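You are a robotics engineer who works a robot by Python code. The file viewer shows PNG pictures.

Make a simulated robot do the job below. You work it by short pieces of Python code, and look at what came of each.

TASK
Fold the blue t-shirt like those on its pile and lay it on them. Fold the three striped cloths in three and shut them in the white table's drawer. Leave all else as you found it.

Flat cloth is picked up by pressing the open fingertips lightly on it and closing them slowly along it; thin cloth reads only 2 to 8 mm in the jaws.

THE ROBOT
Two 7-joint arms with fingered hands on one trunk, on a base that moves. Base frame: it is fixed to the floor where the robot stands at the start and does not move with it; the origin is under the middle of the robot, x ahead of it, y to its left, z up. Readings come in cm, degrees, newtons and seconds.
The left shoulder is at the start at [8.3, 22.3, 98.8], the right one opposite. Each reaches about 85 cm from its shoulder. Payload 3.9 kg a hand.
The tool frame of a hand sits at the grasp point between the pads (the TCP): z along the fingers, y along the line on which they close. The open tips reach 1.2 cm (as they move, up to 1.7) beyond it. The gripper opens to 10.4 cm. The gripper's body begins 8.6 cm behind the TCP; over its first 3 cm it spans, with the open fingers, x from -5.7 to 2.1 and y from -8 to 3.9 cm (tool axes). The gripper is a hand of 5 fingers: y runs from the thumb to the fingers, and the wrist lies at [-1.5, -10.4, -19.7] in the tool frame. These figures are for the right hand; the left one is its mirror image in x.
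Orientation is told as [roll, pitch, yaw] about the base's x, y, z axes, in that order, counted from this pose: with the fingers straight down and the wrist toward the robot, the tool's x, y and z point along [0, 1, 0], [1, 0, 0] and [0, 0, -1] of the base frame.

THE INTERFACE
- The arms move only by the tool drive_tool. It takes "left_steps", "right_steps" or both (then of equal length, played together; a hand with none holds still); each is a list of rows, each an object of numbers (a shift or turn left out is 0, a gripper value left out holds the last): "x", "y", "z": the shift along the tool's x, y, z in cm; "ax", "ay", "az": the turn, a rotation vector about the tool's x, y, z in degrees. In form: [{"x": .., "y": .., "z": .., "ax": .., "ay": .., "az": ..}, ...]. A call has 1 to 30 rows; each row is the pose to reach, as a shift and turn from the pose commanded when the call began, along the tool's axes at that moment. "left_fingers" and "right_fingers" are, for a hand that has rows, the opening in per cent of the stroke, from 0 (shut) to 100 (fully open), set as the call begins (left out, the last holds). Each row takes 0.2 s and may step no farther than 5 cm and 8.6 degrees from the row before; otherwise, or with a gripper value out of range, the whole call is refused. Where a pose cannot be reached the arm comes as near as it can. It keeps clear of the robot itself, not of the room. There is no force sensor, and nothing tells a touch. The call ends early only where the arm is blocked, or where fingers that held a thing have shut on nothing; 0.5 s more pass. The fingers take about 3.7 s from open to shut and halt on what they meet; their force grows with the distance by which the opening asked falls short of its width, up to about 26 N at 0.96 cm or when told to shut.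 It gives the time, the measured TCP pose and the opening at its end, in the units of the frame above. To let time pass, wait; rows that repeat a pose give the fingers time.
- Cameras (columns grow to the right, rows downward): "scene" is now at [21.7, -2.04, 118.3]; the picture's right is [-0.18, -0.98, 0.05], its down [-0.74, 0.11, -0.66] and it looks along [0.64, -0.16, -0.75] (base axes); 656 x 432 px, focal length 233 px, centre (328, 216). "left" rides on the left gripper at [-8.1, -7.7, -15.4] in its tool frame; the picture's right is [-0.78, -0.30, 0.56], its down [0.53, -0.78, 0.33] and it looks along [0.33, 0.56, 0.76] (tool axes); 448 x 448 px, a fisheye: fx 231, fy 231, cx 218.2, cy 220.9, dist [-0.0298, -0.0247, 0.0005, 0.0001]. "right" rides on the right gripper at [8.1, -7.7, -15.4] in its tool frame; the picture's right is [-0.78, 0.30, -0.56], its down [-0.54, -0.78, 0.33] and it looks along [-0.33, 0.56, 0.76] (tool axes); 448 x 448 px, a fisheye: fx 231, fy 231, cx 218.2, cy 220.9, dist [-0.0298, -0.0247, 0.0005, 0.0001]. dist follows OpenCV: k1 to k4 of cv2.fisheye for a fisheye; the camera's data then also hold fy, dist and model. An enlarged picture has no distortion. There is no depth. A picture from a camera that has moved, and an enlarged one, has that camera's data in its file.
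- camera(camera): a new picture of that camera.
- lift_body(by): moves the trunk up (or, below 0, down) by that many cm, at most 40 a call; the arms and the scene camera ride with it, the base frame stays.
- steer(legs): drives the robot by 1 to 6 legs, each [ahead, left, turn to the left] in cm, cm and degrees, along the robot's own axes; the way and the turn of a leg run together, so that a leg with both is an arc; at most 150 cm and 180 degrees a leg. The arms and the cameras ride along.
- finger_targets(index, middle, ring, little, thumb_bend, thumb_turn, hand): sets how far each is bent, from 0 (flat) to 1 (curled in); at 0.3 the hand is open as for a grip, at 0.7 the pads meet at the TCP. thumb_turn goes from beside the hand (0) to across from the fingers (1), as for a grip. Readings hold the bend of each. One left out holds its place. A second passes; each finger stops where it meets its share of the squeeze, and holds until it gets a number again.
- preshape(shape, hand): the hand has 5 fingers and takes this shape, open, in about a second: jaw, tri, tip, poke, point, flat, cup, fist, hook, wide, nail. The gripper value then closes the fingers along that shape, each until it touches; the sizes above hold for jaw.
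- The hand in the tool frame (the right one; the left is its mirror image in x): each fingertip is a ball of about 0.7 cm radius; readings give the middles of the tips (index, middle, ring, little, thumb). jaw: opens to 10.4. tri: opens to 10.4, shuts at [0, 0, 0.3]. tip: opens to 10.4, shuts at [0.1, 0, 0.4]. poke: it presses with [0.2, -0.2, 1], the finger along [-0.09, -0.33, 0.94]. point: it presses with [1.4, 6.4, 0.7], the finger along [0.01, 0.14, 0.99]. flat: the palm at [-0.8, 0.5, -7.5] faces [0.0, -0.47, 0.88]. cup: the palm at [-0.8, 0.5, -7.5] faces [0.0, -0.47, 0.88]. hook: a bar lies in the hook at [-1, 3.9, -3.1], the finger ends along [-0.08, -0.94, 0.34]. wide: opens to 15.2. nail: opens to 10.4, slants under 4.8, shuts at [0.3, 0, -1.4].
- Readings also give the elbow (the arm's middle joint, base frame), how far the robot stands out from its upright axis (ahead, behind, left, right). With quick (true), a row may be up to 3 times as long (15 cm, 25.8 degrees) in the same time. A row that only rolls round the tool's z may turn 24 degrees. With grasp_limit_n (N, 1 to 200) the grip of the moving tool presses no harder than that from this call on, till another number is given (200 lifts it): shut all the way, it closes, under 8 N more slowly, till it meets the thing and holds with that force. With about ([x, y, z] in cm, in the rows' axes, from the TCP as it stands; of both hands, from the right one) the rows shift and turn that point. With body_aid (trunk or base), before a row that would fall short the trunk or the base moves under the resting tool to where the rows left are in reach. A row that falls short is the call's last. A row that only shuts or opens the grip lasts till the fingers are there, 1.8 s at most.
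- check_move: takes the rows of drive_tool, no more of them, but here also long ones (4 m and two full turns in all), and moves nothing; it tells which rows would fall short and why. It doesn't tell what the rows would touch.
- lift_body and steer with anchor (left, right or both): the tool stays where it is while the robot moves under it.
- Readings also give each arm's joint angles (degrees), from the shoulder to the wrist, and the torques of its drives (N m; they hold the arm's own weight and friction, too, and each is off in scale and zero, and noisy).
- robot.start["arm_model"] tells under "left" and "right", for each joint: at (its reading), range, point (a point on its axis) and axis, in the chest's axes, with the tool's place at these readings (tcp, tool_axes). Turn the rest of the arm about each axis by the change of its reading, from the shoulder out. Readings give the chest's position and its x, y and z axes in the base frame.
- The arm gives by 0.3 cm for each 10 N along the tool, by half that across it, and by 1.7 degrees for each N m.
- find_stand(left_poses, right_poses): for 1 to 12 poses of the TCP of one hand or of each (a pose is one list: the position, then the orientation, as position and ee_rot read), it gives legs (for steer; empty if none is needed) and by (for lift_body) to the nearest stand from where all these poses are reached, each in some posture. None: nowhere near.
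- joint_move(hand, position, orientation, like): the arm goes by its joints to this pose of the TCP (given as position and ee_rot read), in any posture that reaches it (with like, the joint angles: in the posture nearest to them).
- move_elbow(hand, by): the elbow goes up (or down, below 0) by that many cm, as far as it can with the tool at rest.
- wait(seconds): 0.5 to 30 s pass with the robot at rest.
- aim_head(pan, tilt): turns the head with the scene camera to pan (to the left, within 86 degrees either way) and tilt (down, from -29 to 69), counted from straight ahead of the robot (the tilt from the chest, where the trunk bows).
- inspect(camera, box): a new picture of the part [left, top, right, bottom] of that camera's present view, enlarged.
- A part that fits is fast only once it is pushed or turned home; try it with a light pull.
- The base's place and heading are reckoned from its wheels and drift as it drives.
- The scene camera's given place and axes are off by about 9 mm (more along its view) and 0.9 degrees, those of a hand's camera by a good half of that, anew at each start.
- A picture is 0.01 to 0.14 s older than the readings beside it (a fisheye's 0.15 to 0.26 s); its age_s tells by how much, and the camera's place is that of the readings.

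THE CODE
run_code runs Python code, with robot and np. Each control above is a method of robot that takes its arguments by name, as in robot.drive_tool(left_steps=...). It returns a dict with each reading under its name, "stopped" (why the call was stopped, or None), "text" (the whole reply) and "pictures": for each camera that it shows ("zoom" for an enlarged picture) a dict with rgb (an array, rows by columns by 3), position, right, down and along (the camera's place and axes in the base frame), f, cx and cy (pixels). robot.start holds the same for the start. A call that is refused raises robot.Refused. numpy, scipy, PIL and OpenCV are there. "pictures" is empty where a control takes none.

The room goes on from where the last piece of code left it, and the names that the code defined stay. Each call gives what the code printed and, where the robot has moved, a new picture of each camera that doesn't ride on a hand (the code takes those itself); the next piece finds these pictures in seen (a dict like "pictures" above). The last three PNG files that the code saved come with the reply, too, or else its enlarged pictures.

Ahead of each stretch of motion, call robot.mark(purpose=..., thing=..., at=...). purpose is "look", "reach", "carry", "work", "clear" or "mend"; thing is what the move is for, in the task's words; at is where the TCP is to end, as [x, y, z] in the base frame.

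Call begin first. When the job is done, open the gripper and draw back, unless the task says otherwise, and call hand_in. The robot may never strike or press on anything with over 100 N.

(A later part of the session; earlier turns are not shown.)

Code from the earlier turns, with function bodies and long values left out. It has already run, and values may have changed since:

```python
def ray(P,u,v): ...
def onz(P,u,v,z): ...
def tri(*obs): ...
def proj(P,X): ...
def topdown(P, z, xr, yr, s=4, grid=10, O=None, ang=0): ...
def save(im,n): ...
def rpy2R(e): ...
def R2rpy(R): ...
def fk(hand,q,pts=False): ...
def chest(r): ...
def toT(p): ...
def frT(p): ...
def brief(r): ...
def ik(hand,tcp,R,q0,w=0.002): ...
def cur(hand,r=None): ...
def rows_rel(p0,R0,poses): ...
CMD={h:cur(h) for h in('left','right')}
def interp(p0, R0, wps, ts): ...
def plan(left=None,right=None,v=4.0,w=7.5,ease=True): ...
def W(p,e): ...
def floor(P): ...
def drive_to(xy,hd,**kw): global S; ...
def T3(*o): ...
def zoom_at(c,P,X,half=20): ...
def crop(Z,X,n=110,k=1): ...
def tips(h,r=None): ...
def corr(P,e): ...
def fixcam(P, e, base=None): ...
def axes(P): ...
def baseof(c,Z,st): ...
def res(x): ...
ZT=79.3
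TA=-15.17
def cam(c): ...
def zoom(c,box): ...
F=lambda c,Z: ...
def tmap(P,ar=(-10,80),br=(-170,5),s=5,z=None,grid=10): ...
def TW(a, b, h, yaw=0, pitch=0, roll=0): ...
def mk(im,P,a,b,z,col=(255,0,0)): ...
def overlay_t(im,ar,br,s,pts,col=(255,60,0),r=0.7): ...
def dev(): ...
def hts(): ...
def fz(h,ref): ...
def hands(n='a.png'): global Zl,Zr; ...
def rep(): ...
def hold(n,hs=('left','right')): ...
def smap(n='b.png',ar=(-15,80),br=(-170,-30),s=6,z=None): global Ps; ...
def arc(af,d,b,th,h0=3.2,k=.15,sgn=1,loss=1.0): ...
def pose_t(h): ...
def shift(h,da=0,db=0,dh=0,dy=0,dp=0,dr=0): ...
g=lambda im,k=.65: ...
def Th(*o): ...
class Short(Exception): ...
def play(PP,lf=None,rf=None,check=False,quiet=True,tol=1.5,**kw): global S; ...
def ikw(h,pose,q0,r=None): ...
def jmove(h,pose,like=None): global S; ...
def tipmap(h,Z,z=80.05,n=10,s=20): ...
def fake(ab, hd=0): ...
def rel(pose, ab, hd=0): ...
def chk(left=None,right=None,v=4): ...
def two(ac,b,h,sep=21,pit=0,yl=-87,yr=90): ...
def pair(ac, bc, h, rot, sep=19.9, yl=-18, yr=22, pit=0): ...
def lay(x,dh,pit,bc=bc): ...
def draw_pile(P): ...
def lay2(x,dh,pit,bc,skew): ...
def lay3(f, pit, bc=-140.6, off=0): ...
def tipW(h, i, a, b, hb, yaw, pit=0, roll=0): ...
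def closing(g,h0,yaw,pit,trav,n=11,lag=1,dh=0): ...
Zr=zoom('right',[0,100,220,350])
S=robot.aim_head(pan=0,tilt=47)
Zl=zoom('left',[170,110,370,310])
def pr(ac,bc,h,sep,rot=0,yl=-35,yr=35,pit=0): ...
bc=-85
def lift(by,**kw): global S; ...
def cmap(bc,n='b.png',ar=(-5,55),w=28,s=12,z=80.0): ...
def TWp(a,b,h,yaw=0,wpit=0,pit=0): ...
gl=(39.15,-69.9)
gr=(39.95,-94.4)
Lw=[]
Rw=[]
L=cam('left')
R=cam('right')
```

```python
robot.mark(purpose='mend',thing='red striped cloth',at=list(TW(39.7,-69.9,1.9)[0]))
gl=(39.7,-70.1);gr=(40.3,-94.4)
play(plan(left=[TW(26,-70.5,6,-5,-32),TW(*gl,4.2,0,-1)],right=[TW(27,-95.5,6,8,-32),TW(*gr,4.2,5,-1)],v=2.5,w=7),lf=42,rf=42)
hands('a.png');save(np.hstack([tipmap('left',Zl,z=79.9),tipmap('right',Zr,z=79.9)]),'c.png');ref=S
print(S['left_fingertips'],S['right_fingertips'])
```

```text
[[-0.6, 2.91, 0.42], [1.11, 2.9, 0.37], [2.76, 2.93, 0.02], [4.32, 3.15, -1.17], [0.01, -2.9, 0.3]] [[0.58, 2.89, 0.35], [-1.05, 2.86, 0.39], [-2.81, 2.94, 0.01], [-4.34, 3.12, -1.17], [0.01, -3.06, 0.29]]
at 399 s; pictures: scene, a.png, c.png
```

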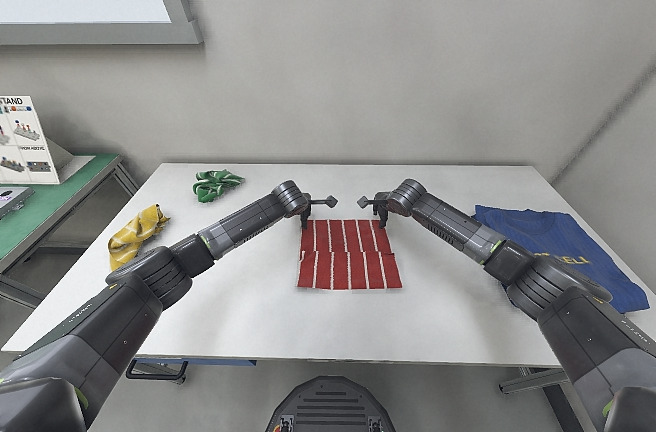

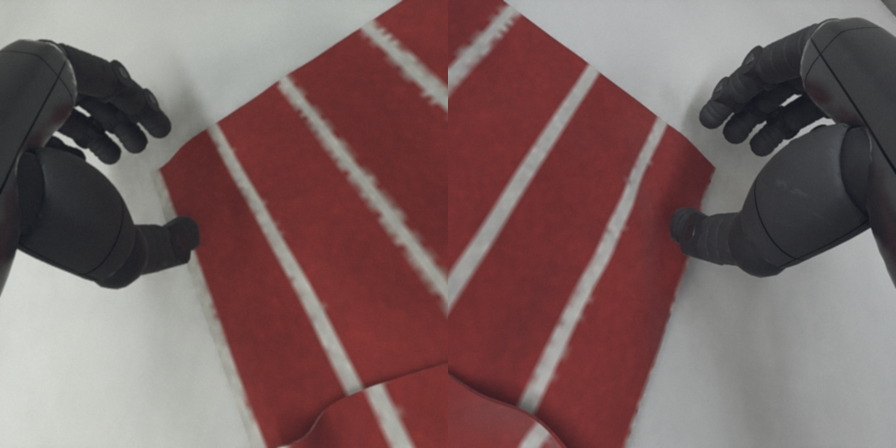

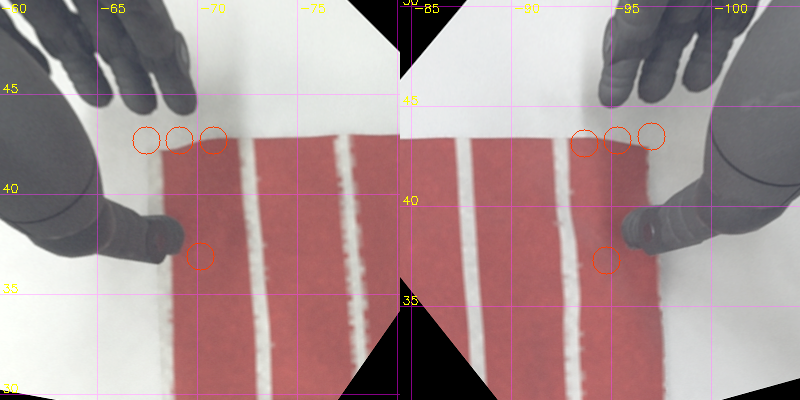

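```python
gl=(39.1,-70.2);gr=(39.7,-94.2)
play(plan(left=[TW(*gl,2.6,0,-1),TW(*gl,1.4,0,-1)],right=[TW(*gr,2.6,5,-1),TW(*gr,1.45,5,-1)],v=[1.2,.7]));print(hts(),dev(),fz('left',ref),fz('right',ref))
def ft(): print(' L',[S['left_fingertips'][i] for i in(0,1,4)],S['left_opening'],'\n R',[S['right_fingertips'][i] for i in(0,1,4)],S['right_opening'])
ft()
play(hold(3),lf=16,rf=16);print(hts());ft();hands('a.png')
```

```text
{'left': 1.92, 'right': 1.98} {'left': array([ 0.07, -0.07,  0.52]), 'right': array([ 0.03, -0.  ,  0.53])} [ 1.6 -0.8 -7. ] [ 4.2  0.6 -8.3]
 L [[-0.6, 2.91, 0.42], [1.11, 2.9, 0.37], [0.16, -2.99, 0.29]] 4.32 
 R [[0.58, 2.89, 0.35], [-1.05, 2.86, 0.39], [-0.08, -2.94, 0.3]] 4.36
{'left': 1.84, 'right': 1.89}
 L [[-0.56, 0.92, 0.35], [1.12, 1.21, 0.32], [-0.15, -1.21, 0.23]] 1.19 
 R [[0.54, 1.0, 0.29], [-1.12, 1.26, 0.37], [0.14, -1.17, 0.27]] 1.22
at 402 s; pictures: scene, a.png
```

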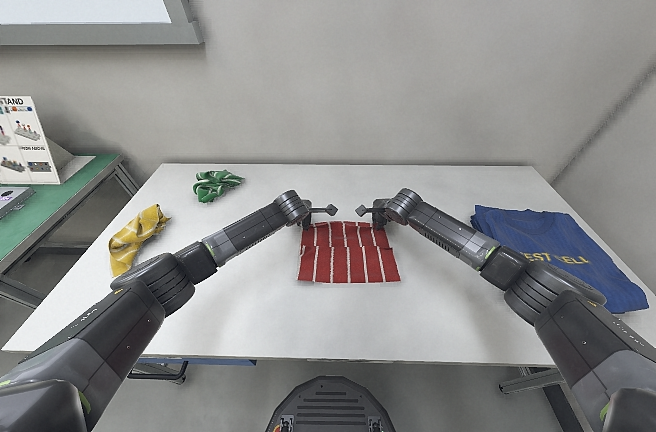

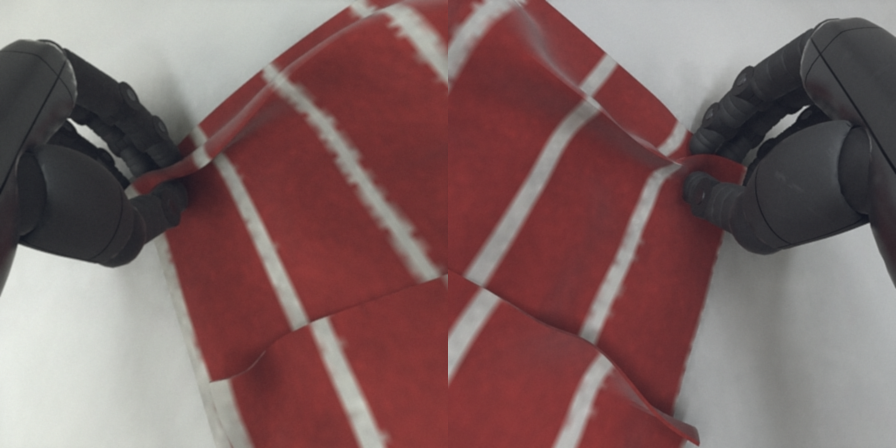

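```python
play(hold(3),lf=0,rf=0);ft()
play(plan(left=[TW(38.5,-70.2,5,0,-5)],right=[TW(39.1,-94.2,5,5,-5)],v=1));ft()
Z=cmap(bc,ar=(5,50),w=22,s=14);hands('a.png')
```

```text
L [[-0.61, 0.69, 0.27], [1.1, 0.81, 0.31], [-0.11, -0.77, 0.19]] 0.56 
 R [[0.55, 0.75, 0.27], [-1.1, 0.63, 0.27], [0.1, -0.93, 0.2]] 0.59
 L [[-0.7, 0.67, 0.43], [1.14, 0.7, 0.28], [-0.11, -0.77, 0.19]] 0.46 
 R [[0.66, 0.56, 0.46], [-1.13, 0.63, 0.28], [0.1, -0.93, 0.2]] 0.4
at 405 s; pictures: scene, b.png, a.png
```

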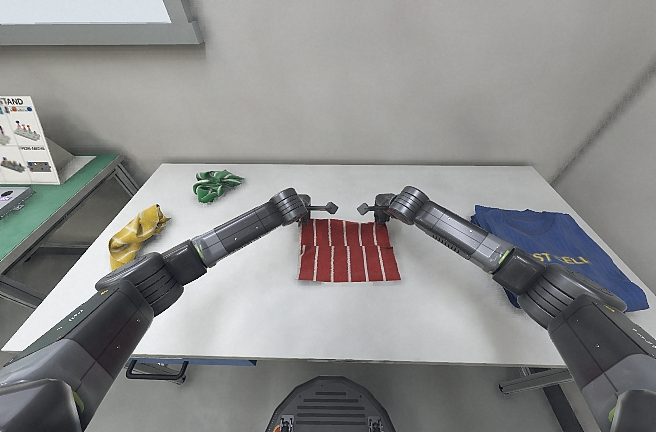

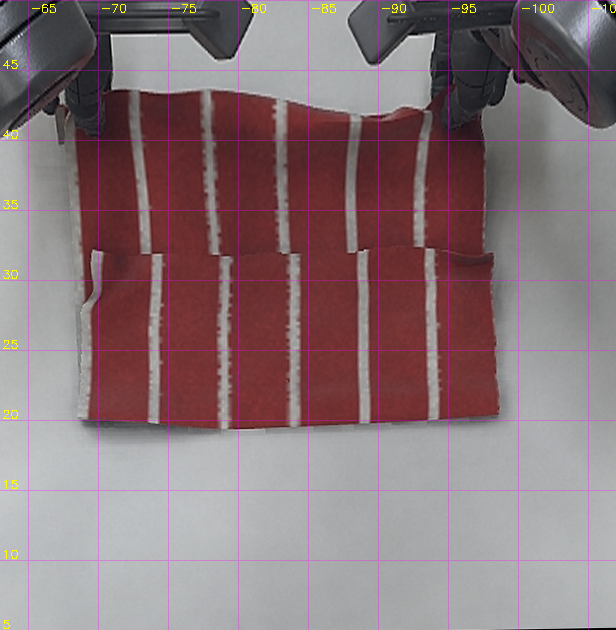

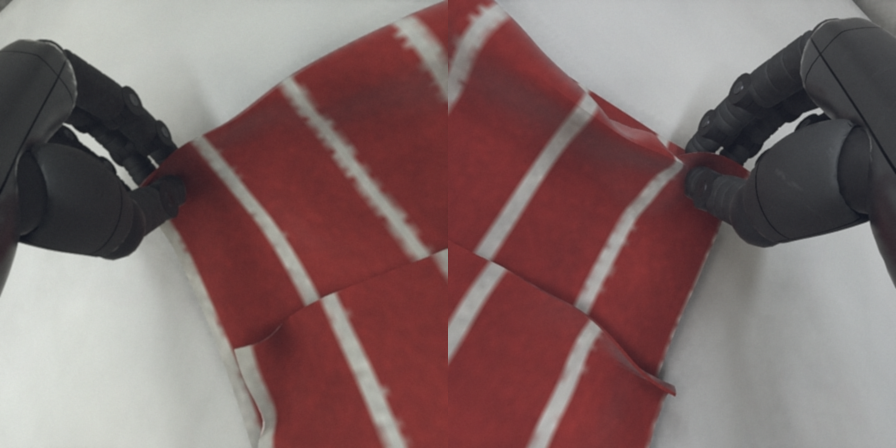

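```python
Lw=[];Rw=[]
for th in (55,90,125,155,178):
    f=th/180;c=(1-np.cos(np.radians(th)))/2
    Lw.append(TWp(*arc(33.45,5.8,-70.2-.8*c,th,h0=3.1,k=.05,sgn=-1),-5*f,-5-30*f));Rw.append(TWp(*arc(33.75,6.0,-94.2-1.3*c,th,h0=3.1,k=.05,sgn=-1),5+3*f,-5-30*f))
robot.mark(purpose='work',thing='red striped cloth',at=list(Lw[-1][0]))
play(plan(left=Lw,right=Rw,v=1.5,w=5));ft()
Z=cmap(bc,'a.png',ar=(10,45),w=22,s=14)
lp=toT(CMD['left'][0]);rp=toT(CMD['right'][0])
play(plan(left=[TWp(lp[0]-.3,lp[1],3.8,-5,-22),TWp(lp[0]-.5,lp[1],4.4,-5,-10)],right=[TWp(rp[0]-.3,rp[1],3.8,8,-22),TWp(rp[0]-.5,rp[1],4.4,8,-10)],w=5),lf=35,rf=35)
Z=cmap(bc,ar=(10,45),w=22,s=14);hands('c.png')
```

```text
L [[-0.7, 0.67, 0.43], [1.14, 0.7, 0.28], [-0.11, -0.77, 0.19]] 0.46 
 R [[0.66, 0.56, 0.46], [-1.13, 0.63, 0.28], [0.1, -0.93, 0.2]] 0.4
at 411 s; pictures: scene, a.png, b.png, c.png
```

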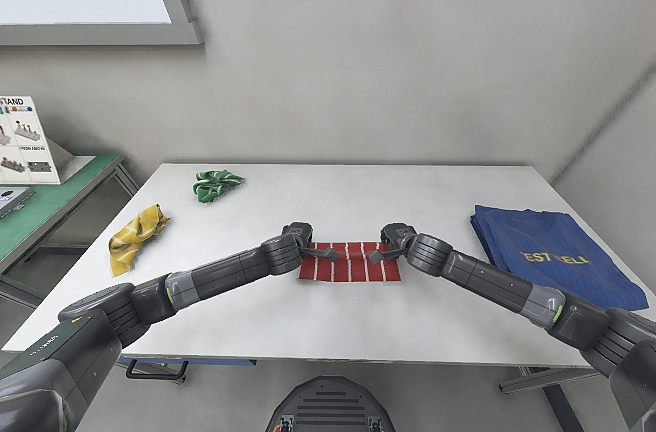

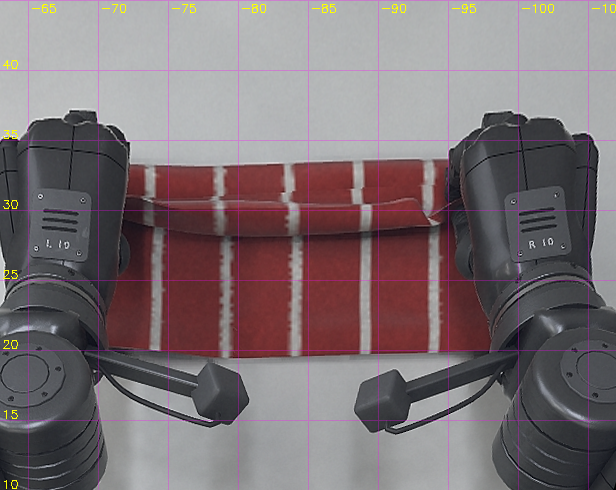

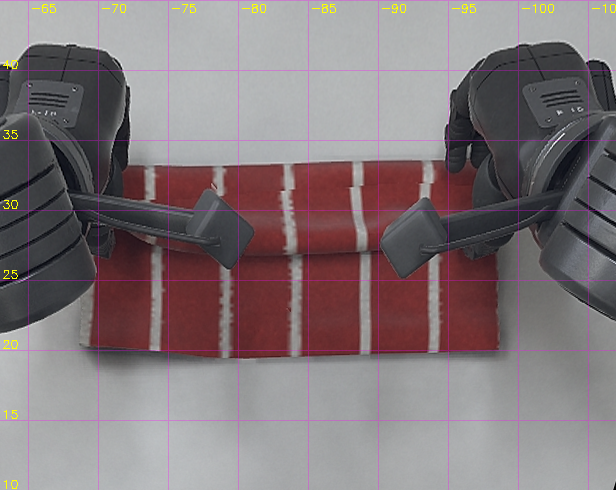

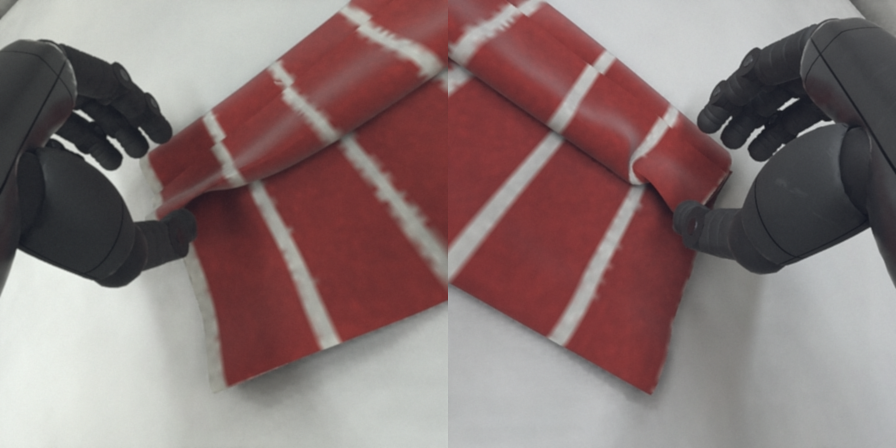

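```python
robot.mark(purpose='work',thing='red striped cloth',at=list(TW(21,-75,3)[0]))
def th2(a,bl,br,hb,p=-12,y=22): return tipW('left',4,a,bl,hb,-y,p),tipW('right',4,a+.2,br,hb,y,p)
wp=[th2(28,-71,-94,4.3),th2(32.6,-73.5,-92.5,3.3),th2(32.2,-74,-92.3,1.55),th2(26,-74.3,-92.3,1.5),th2(19.5,-74.3,-92.6,1.5),th2(18,-72,-95,7,-5)]
play(plan(left=[w[0] for w in wp],right=[w[1] for w in wp],v=[2,2,1,1.2,1.2,2.5]),quiet=False)
Z=cmap(bc,ar=(10,45),w=22,s=14);hands('c.png');L=cam('left');R=cam('right');save(np.hstack([L['rgb'],R['rgb']]),'a.png')
```

```text
t 416.1 stopped None base [29.4, -64.15, -14.6] chest [27.02, -63.8, 121.55] bow 0.9 travel [-33.0, 6.1] out [48.0, 35.0, 48.0, 55.0]
  left [70.65, -69.38, 87.72] [0.0, -5.1, -37.2] open 3.7 q [47.2, 37.1, -71.6, 121.6, 21.4, -73.5, 56.4] elbow [60.7, -30.7, 103.2]
  right [65.27, -89.69, 87.78] [-0.2, -4.9, 6.7] open 3.7 q [42.3, 53.9, -65.0, 125.5, 27.7, -62.9, 50.3] elbow [32.6, -114.5, 106.5]
at 416 s; pictures: scene, b.png, c.png, a.png
```

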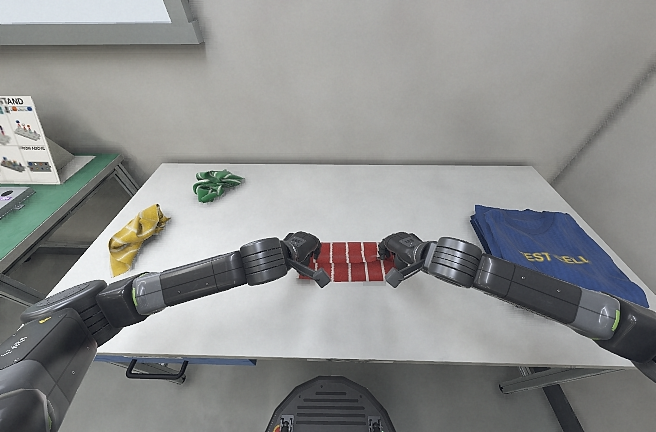

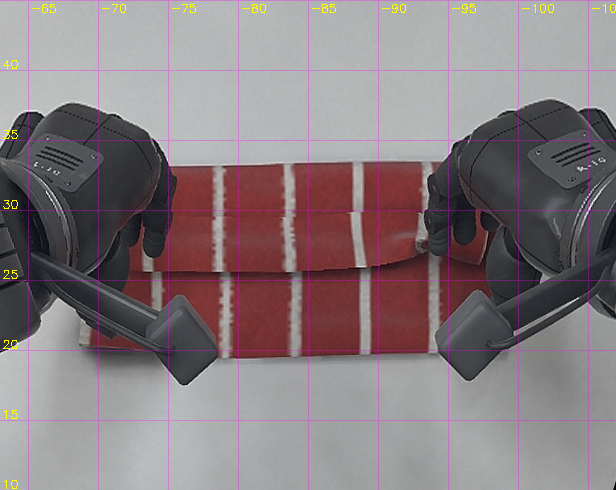

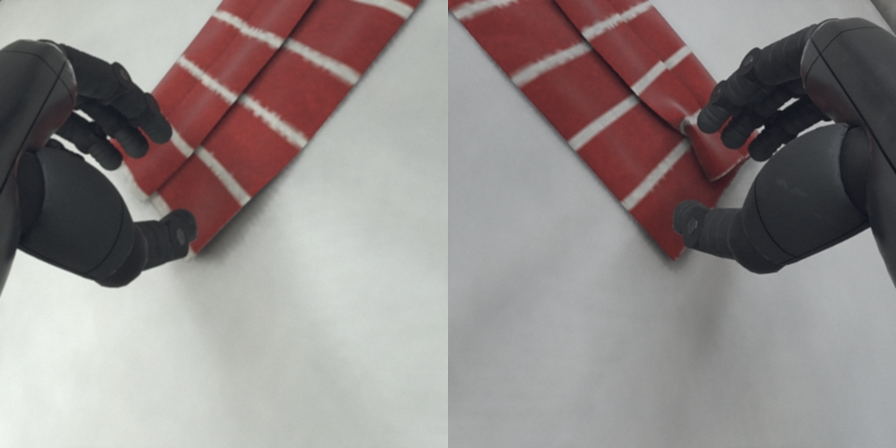

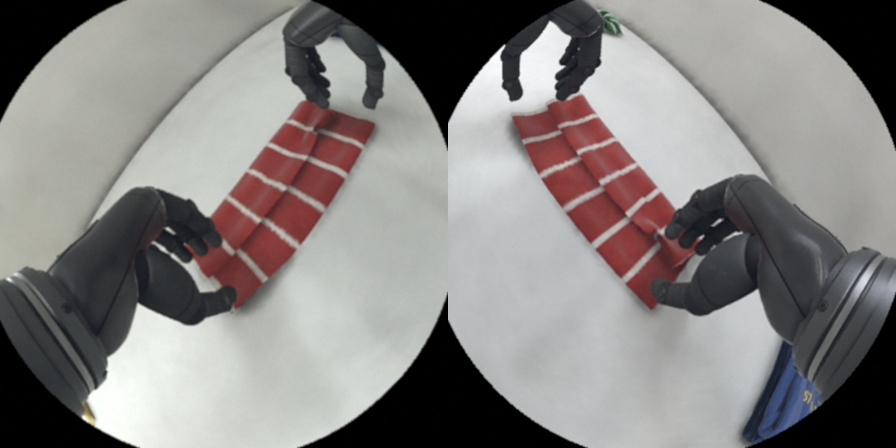

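```python
Zb=zoom('left',[215,140,335,260]);Zc=zoom('right',[105,140,225,260]);Za=zoom('scene',[320,235,390,288])
save(np.hstack([Zb['rgb'],Zc['rgb']]),'b.png');save(Za['rgb'],'a.png')
```

```text
at 416 s; pictures: b.png, a.png
```

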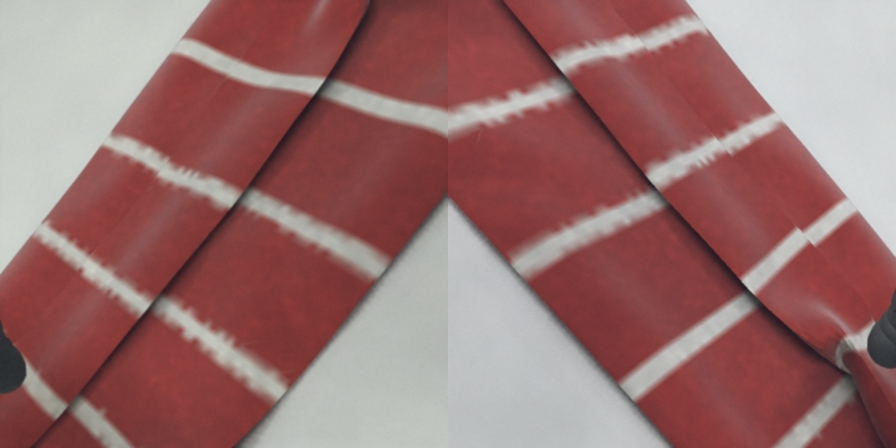

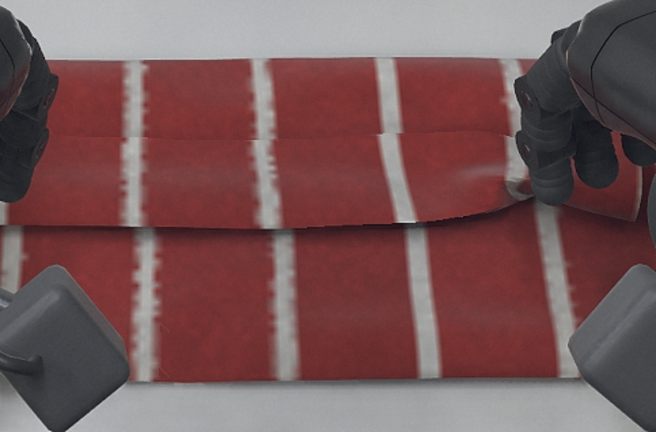

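```python
def spread(pinL,pinR,yl,yr,o0,o1,h,pit=-1,sgn=1):
    # fingers (sgn=1) or thumb (sgn=-1) stay on the pin points while the hands open from o0 to o1 per cent
    half=lambda o:.7+o*.052
    def pose(pin,y,o,hh): 
        u=np.array([np.cos(np.radians(y)),np.sin(np.radians(y))]);return TW(*(np.array(pin)-sgn*u*half(o)),hh,y,pit)
    play(plan(left=[pose(pinL,yl,o0,h+2),pose(pinL,yl,o0,h)],right=[pose(pinR,yr,o0,h+2),pose(pinR,yr,o0,h)],v=[2,.8]),lf=o0,rf=o0);print(hts(),dev())
    n=int(round((o1-o0)/100*3.7/.2))
    os_=np.linspace(o0,o1,n+1)[1:]
    play({'left':[pose(pinL,yl,o,h) for o in os_],'right':[pose(pinR,yr,o,h) for o in os_]},lf=o1,rf=o1);print(hts());ft()
robot.mark(purpose='mend',thing='red striped cloth',at=list(TW(26.5,-72,2.3)[0]))
spread((31.7,-73),(32.0,-93.3),-10,15,14,88,2.0)
Z=cmap(bc,ar=(10,45),w=22,s=14);hands('c.png');L=cam('left');R=cam('right');save(np.hstack([L['rgb'],R['rgb']]),'a.png')
```

```text
{'left': 2.13, 'right': 2.22} {'left': array([ 0.18, -0.08,  0.13]), 'right': array([ 0.02, -0.06,  0.22])}
{'left': 2.15, 'right': 2.15}
 L [[-0.6, 5.38, 0.4], [1.02, 5.24, 0.38], [-0.13, -5.14, 0.26]] 8.94 
 R [[0.61, 5.31, 0.36], [-1.07, 5.18, 0.42], [0.06, -5.42, 0.3]] 9.01
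at 422 s; pictures: scene, b.png, c.png, a.png
```

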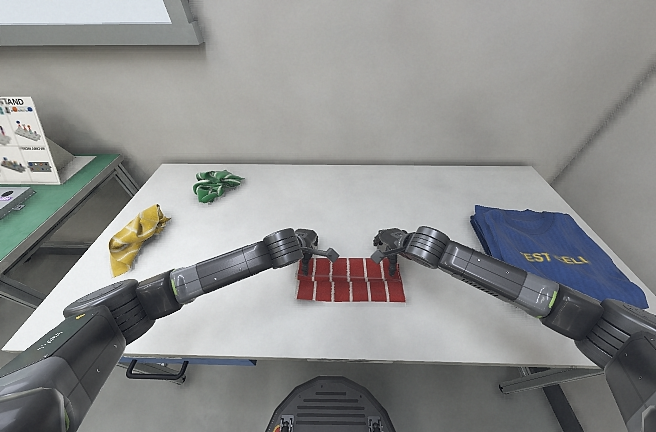

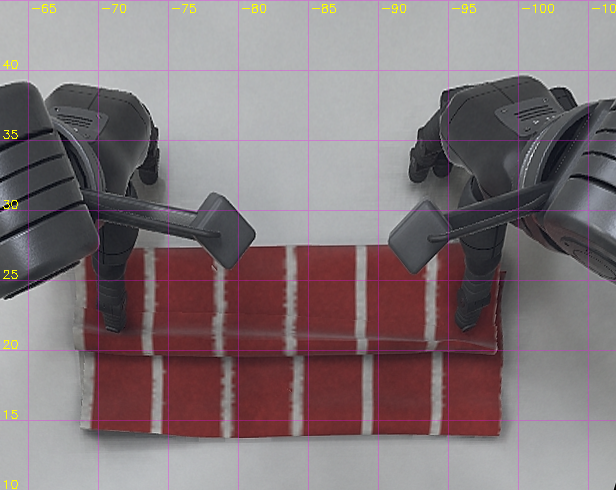

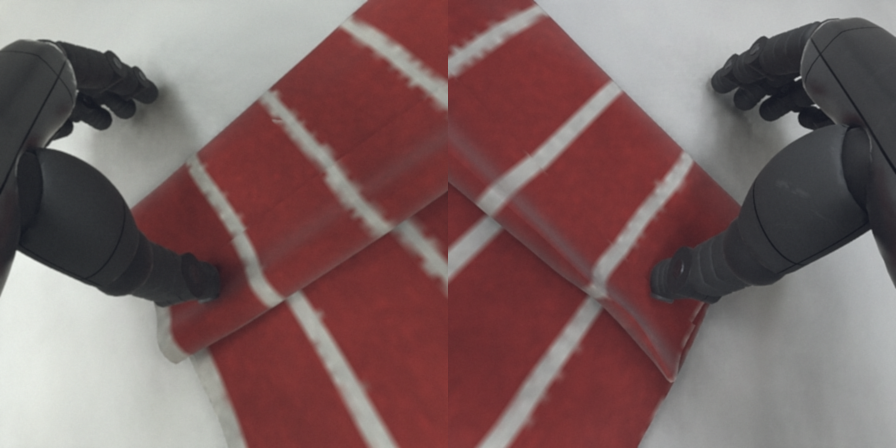

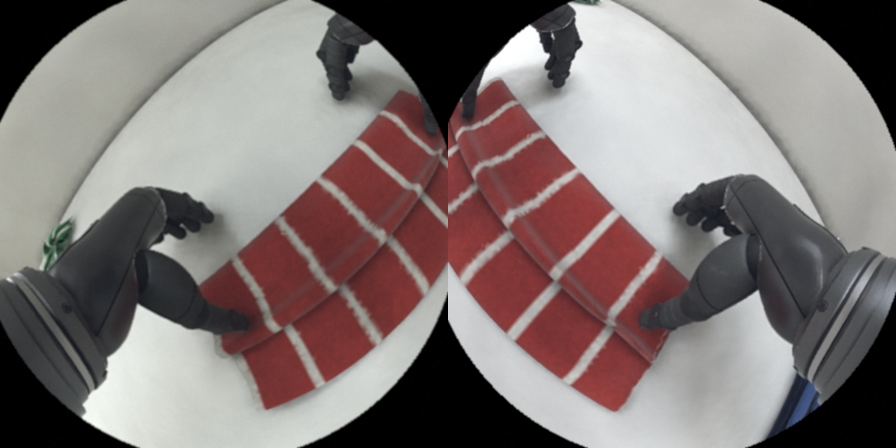

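```python
wp=[th2(21.5,-71,-96,2.4,-4,12),th2(23.6,-73,-94,2.2,-7,14),th2(23.3,-73,-94,1.25,-7,14),th2(14.5,-72.5,-94.5,1.22,-7,14),th2(13,-72,-95,6,-3,14)]
play(plan(left=[w[0] for w in wp],right=[w[1] for w in wp],v=[1.2,1.3,.7,1,2.2]),quiet=False)
Z=cmap(bc,ar=(5,40),w=22,s=14);hands('c.png');L=cam('left');R=cam('right');save(np.hstack([L['rgb'],R['rgb']]),'a.png')
```

```text
t 425.8 stopped None base [29.4, -64.15, -14.7] chest [27.01, -63.79, 121.55] bow 0.9 travel [-33.0, 6.1] out [46.0, 35.0, 46.0, 54.0]
  left [68.29, -68.75, 86.68] [0.2, -3.3, -29.0] open 9.31 q [43.5, 34.2, -72.0, 124.3, 15.4, -83.5, 64.1] elbow [59.7, -31.9, 101.3]
  right [63.25, -88.78, 86.83] [0.1, -3.1, -1.1] open 9.31 q [38.8, 51.3, -64.7, 128.7, 21.4, -72.1, 59.2] elbow [32.6, -113.5, 104.8]
at 426 s; pictures: scene, b.png, c.png, a.png
```

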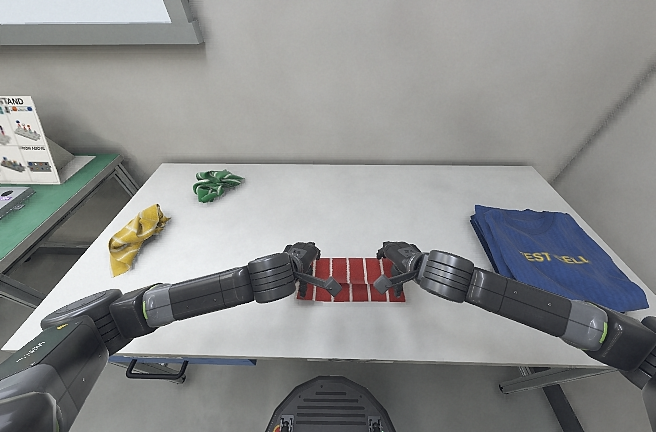

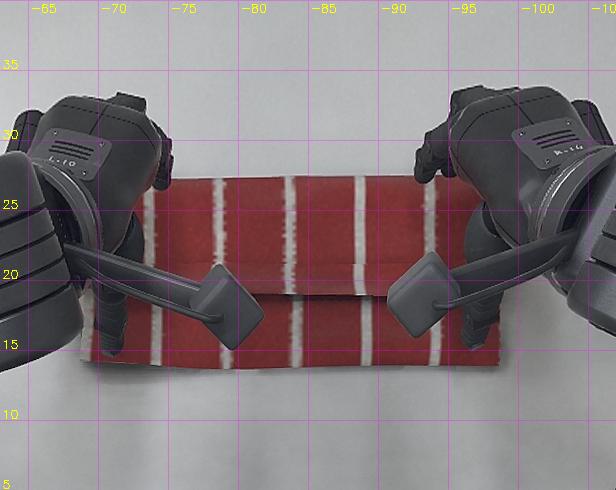

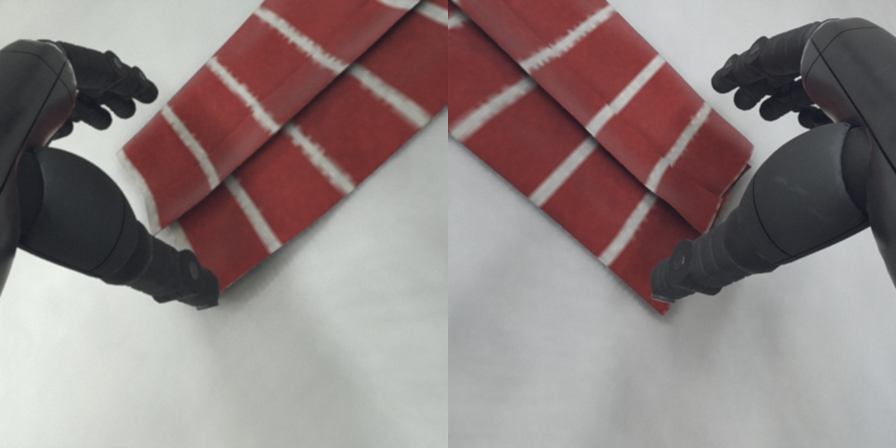

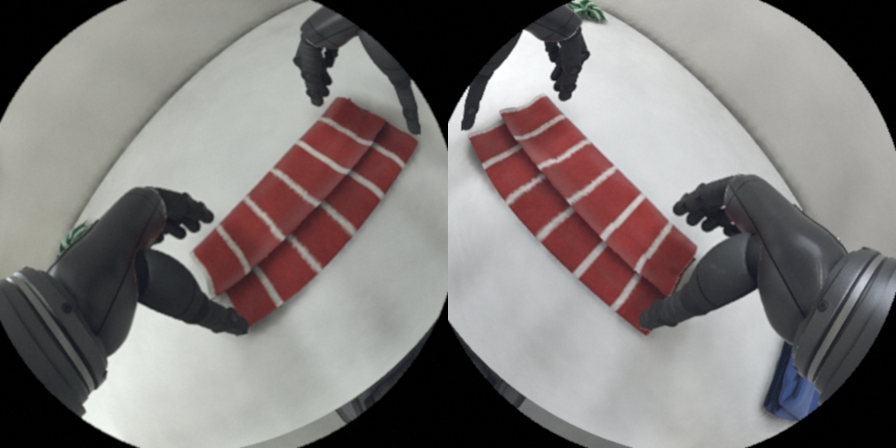

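```python
P=cam('scene')
save(P['rgb'],'s0.png')
print(brief(S))
```

```text
t 425.8 stopped None base [29.4, -64.15, -14.7] chest [27.01, -63.79, 121.55] bow 0.9 travel [-33.0, 6.1] out [46.0, 35.0, 46.0, 54.0]
  left [68.29, -68.75, 86.68] [0.2, -3.3, -29.0] open 9.31 q [43.5, 34.2, -72.0, 124.3, 15.4, -83.5, 64.1] elbow [59.7, -31.9, 101.3]
  right [63.25, -88.78, 86.83] [0.1, -3.1, -1.1] open 9.31 q [38.8, 51.3, -64.7, 128.7, 21.4, -72.1, 59.2] elbow [32.6, -113.5, 104.8]
None
at 426 s; pictures: s0.png
```

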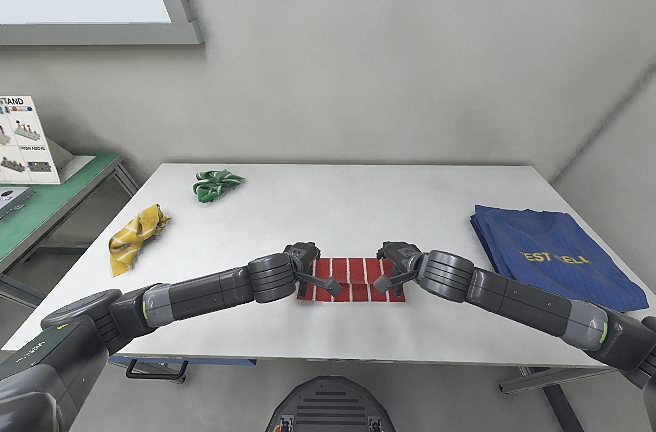

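```python
Z=cmap(-83,'b.png',ar=(0,40),w=24,s=18)
hands('a.png')
Z2=zoom('scene',[285,235,425,325]);save(Z2['rgb'],'c.png')
```

```text
at 426 s; pictures: b.png, a.png, c.png
```

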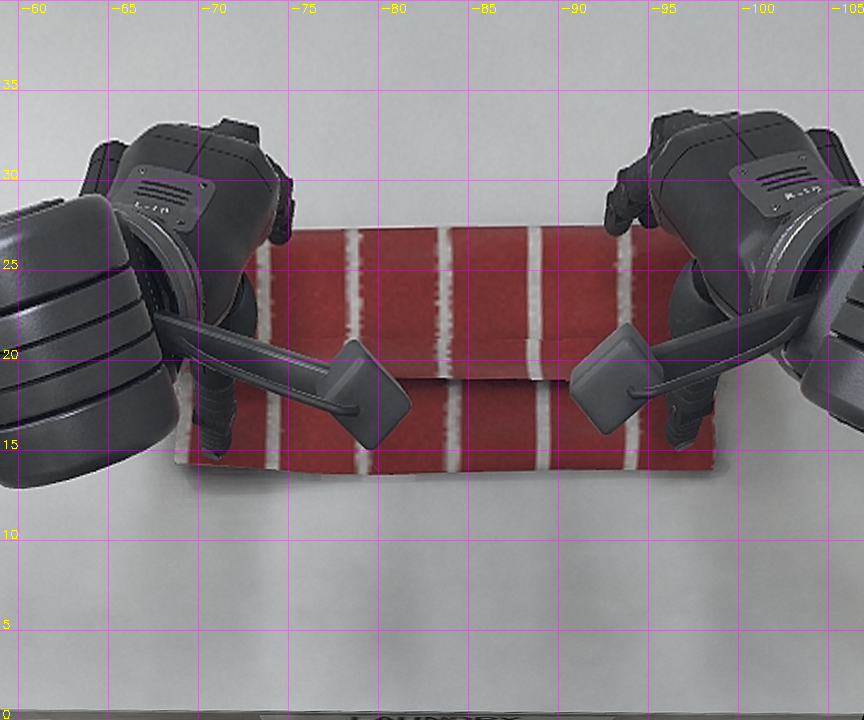

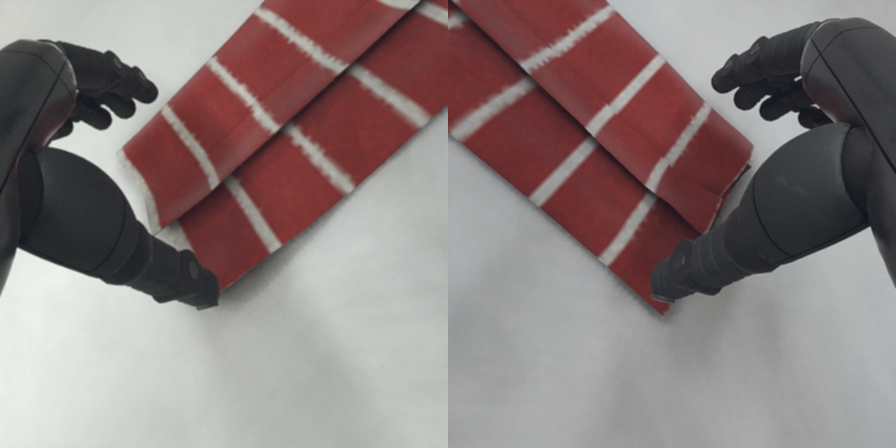

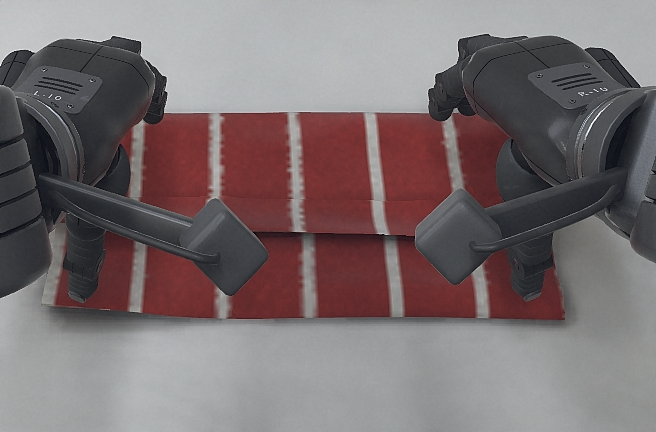

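```python
A=zoom('left',[180,225,250,295]);B=zoom('right',[200,225,270,295]);save(np.hstack([g(A['rgb']),g(B['rgb'])]),'a.png')
print(pose_t('left'),pose_t('right'));ft()
```

```text
[np.float64(17.998731778498446), np.float64(-73.11234403926628), np.float64(7.328650494124915), np.float64(-14.000000000000014), np.float64(-2.9999999999999916), np.float64(0.0)] [np.float64(18.451076463137053), np.float64(-93.75259641043023), np.float64(7.3832497432631214), np.float64(14.000000000000014), np.float64(-2.9999999999999916), np.float64(0.0)]
 L [[-0.6, 5.38, 0.4], [1.02, 5.24, 0.38], [-0.05, -5.46, 0.3]] 9.31 
 R [[0.61, 5.31, 0.36], [-1.07, 5.18, 0.42], [0.06, -5.42, 0.3]] 9.31
at 426 s; pictures: a.png
```

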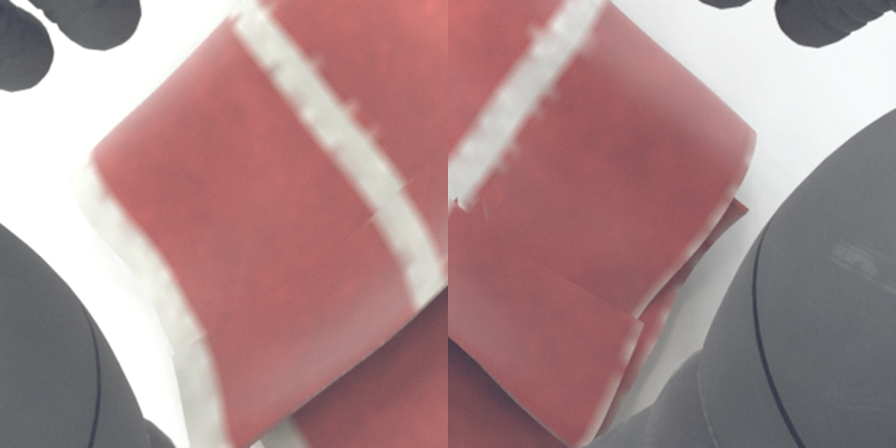

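```python
robot.mark(purpose='work',thing='red striped cloth',at=[float(x) for x in frT([19,-74,ZT+4])])
pts=[th2(22.6,-74,-93,3.0),th2(22.4,-74,-93,1.2),th2(20,-74,-93,1.15),th2(17.5,-74,-93,1.15),th2(14.5,-74,-93,1.2),th2(13,-74,-93,4.5)]
play(plan(left=[p[0] for p in pts],right=[p[1] for p in pts],v=[3,1.2,1.2,1.2,1.5,2.5]))
Z=cmap(-83,'b.png',ar=(0,40),w=24,s=18)
hands('a.png')
```

```text
at 429 s; pictures: scene, b.png, a.png
```

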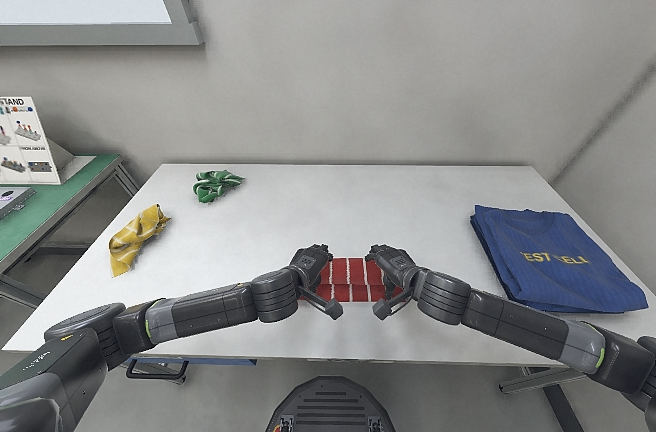

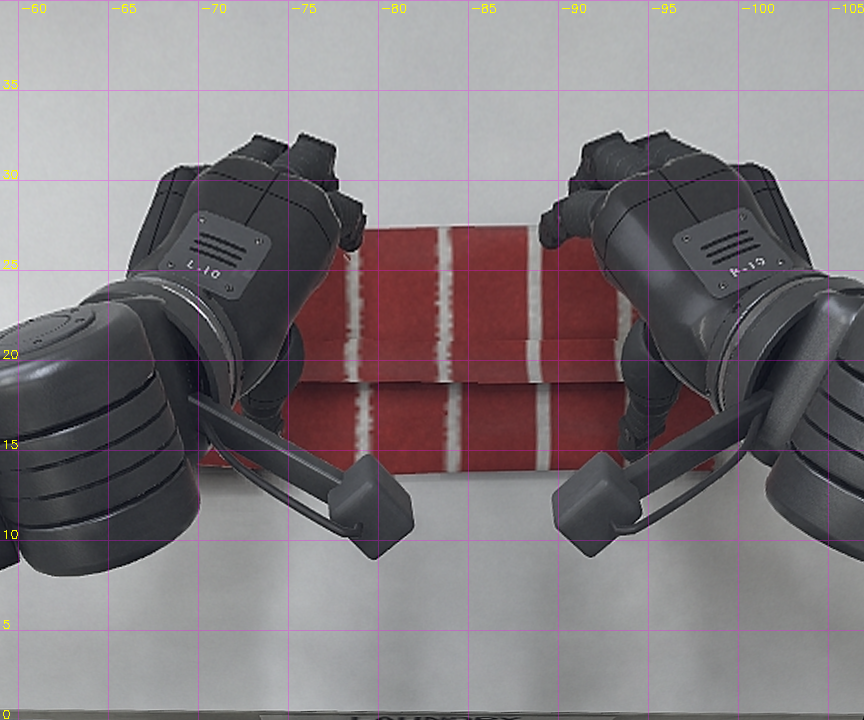

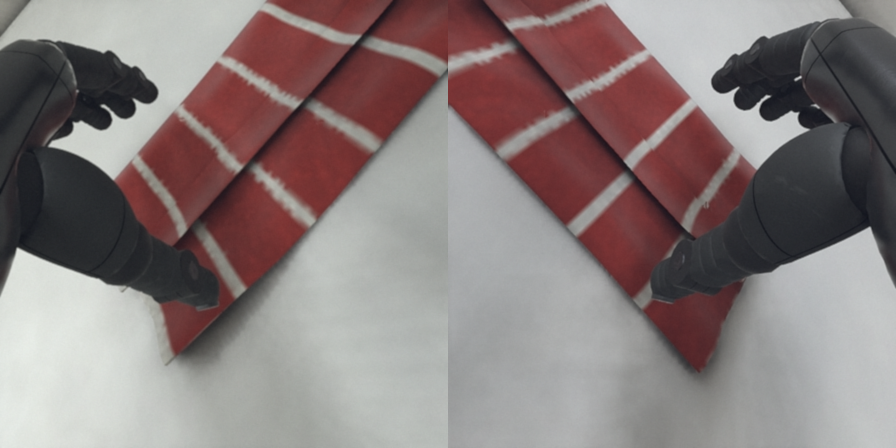

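```python
Y0=zoom('scene',[80,190,200,290]);G0=zoom('scene',[170,150,270,220])
save(Y0['rgb'],'a.png');save(G0['rgb'],'b.png')
print(Y0['rgb'].shape,G0['rgb'].shape)
```

```text
(432, 656, 3) (432, 656, 3)
at 429 s; pictures: a.png, b.png
```

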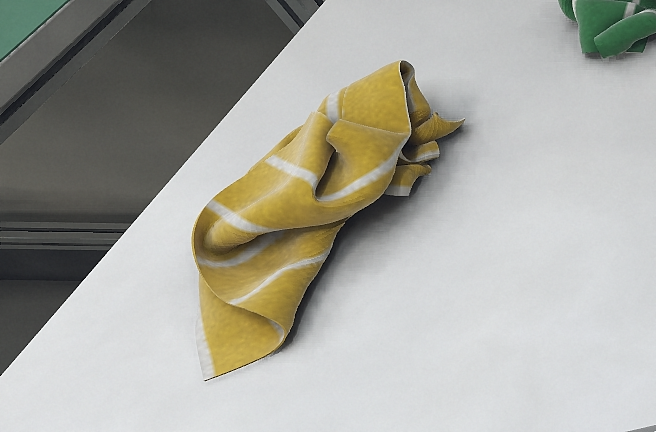

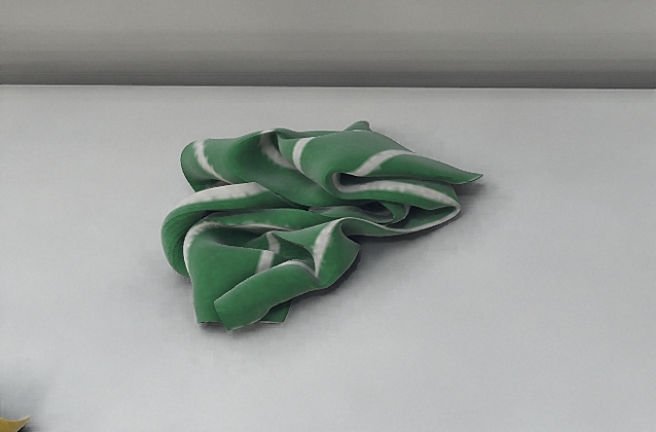

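```python
robot.mark(purpose='reach',thing='yellow striped cloth',at=[float(x) for x in frT([21,-16,ZT+16])])
L=TW(18,-55,17,-5,-3);R=TW(16,-102,20,20,-3)
play(plan(left=[shift('left',0,2,5),L],right=[shift('right',0,-1,5),R],v=4.5),lf=42,rf=42)
drive_to(frT([-20,-48]),TA)
print(toT(S['left_position']),toT(S['right_position']))
Y1=zoom('scene',[120,170,280,310]);save(Y1['rgb'],'a.png')
```

```text
t 434.2 stopped None base [38.35, -34.44, -15.5] chest [35.84, -33.73, 121.61] bow 0.8 travel [-33.0, 6.1] out [45.0, 35.0, 59.0, 61.0]
  left [82.03, -21.84, 96.29] [0.0, -3.1, -21.0] open 4.39 q [47.1, 68.7, -55.8, 136.6, 40.4, -74.0, 60.3] elbow [63.7, 12.7, 113.1]
  right [67.22, -66.39, 99.48] [-0.2, -3.1, 4.4] open 4.46 q [49.4, 75.7, -52.4, 139.8, 54.1, -65.5, 45.5] elbow [33.2, -88.7, 116.2]
[ 19.04 -24.21  96.29] [ 16.4  -71.08  99.48]
at 434 s; pictures: scene, a.png
```

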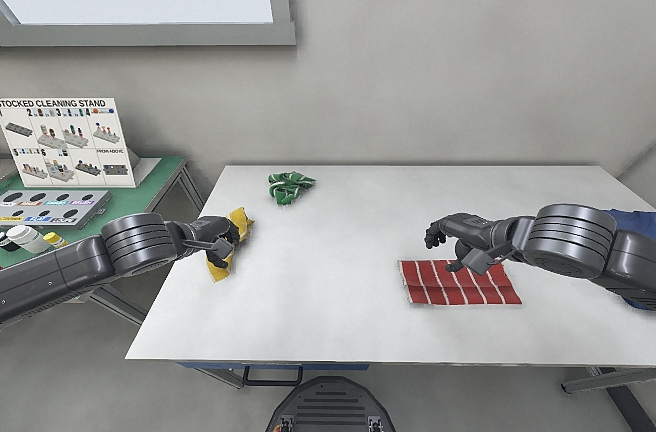

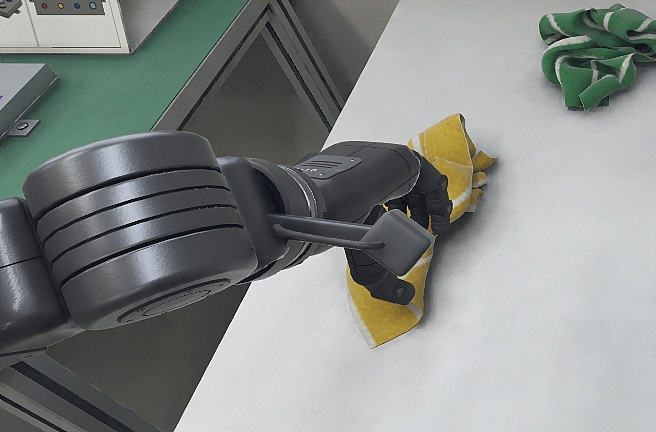

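```python
Pl=cam('left');save(g(Pl['rgb']),'b.png')
Zl=zoom('left',[110,130,290,310]);save(Zl['rgb'],'c.png')
print(Th((Y0,204,381),(Y1,371,348)))
print(toT(onz(Y1,371,348,80.0)),toT(onz(Y0,204,381,80.0)))
Ps=cam('scene')
for uv in [(126,358),(226,165),(600,165),(400,364)]: print(toT(onz(Ps,*uv,80.0)).round(1))
```

```text
(array([ 19.8, -14.3,   0.2]), [0.03, 0.03])
[ 19.67 -14.51  80.  ] [ 19.61 -14.76  80.  ]
[ 0.9 -0.5 80. ]
[76.8 -0.5 80. ]
[  76.3 -166.5   80. ]
[  0.2 -63.5  80. ]
at 434 s; pictures: b.png, c.png
```

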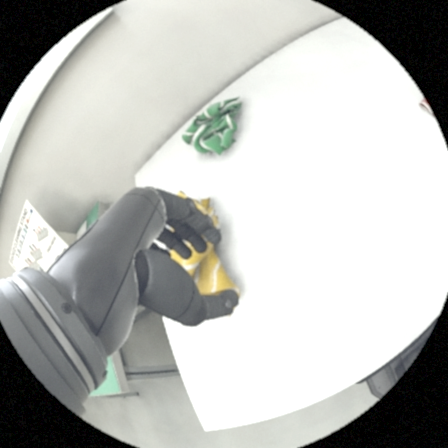

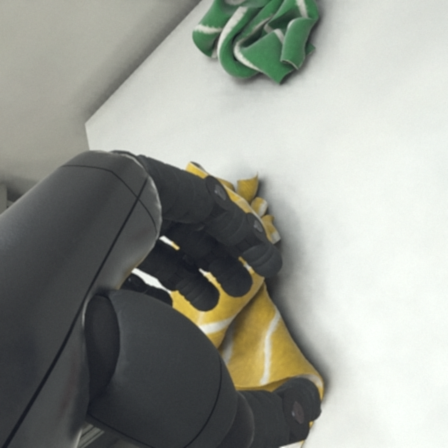

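```python
A=tmap(Y0,(12,52),(-30,0),20,z=80.3,grid=5);B=tmap(Y1,(12,52),(-30,0),20,z=80.3,grid=5)
save(np.hstack([A,B]),'a.png')
for nm,o in dict(curl=((Y0,283,342),(Y1,420,322)),top=((Y0,403,62),(Y1,460,114)),tip=((Y0,465,120),(Y1,497,158)),e2=((Y0,409,195),(Y1,475,211))).items(): print(nm,Th(*o))
```

```text
curl (array([ 22.6, -18.1,   0.4]), [0.12, 0.12])
top (array([ 45.5, -17.4,   5.3]), [0.0, 0.0])
tip (array([ 43.7, -20.7,   0.1]), [0.13, 0.13])
e2 (array([ 35.8, -20.1,   0.3]), [0.01, 0.01])
at 434 s; pictures: a.png
```

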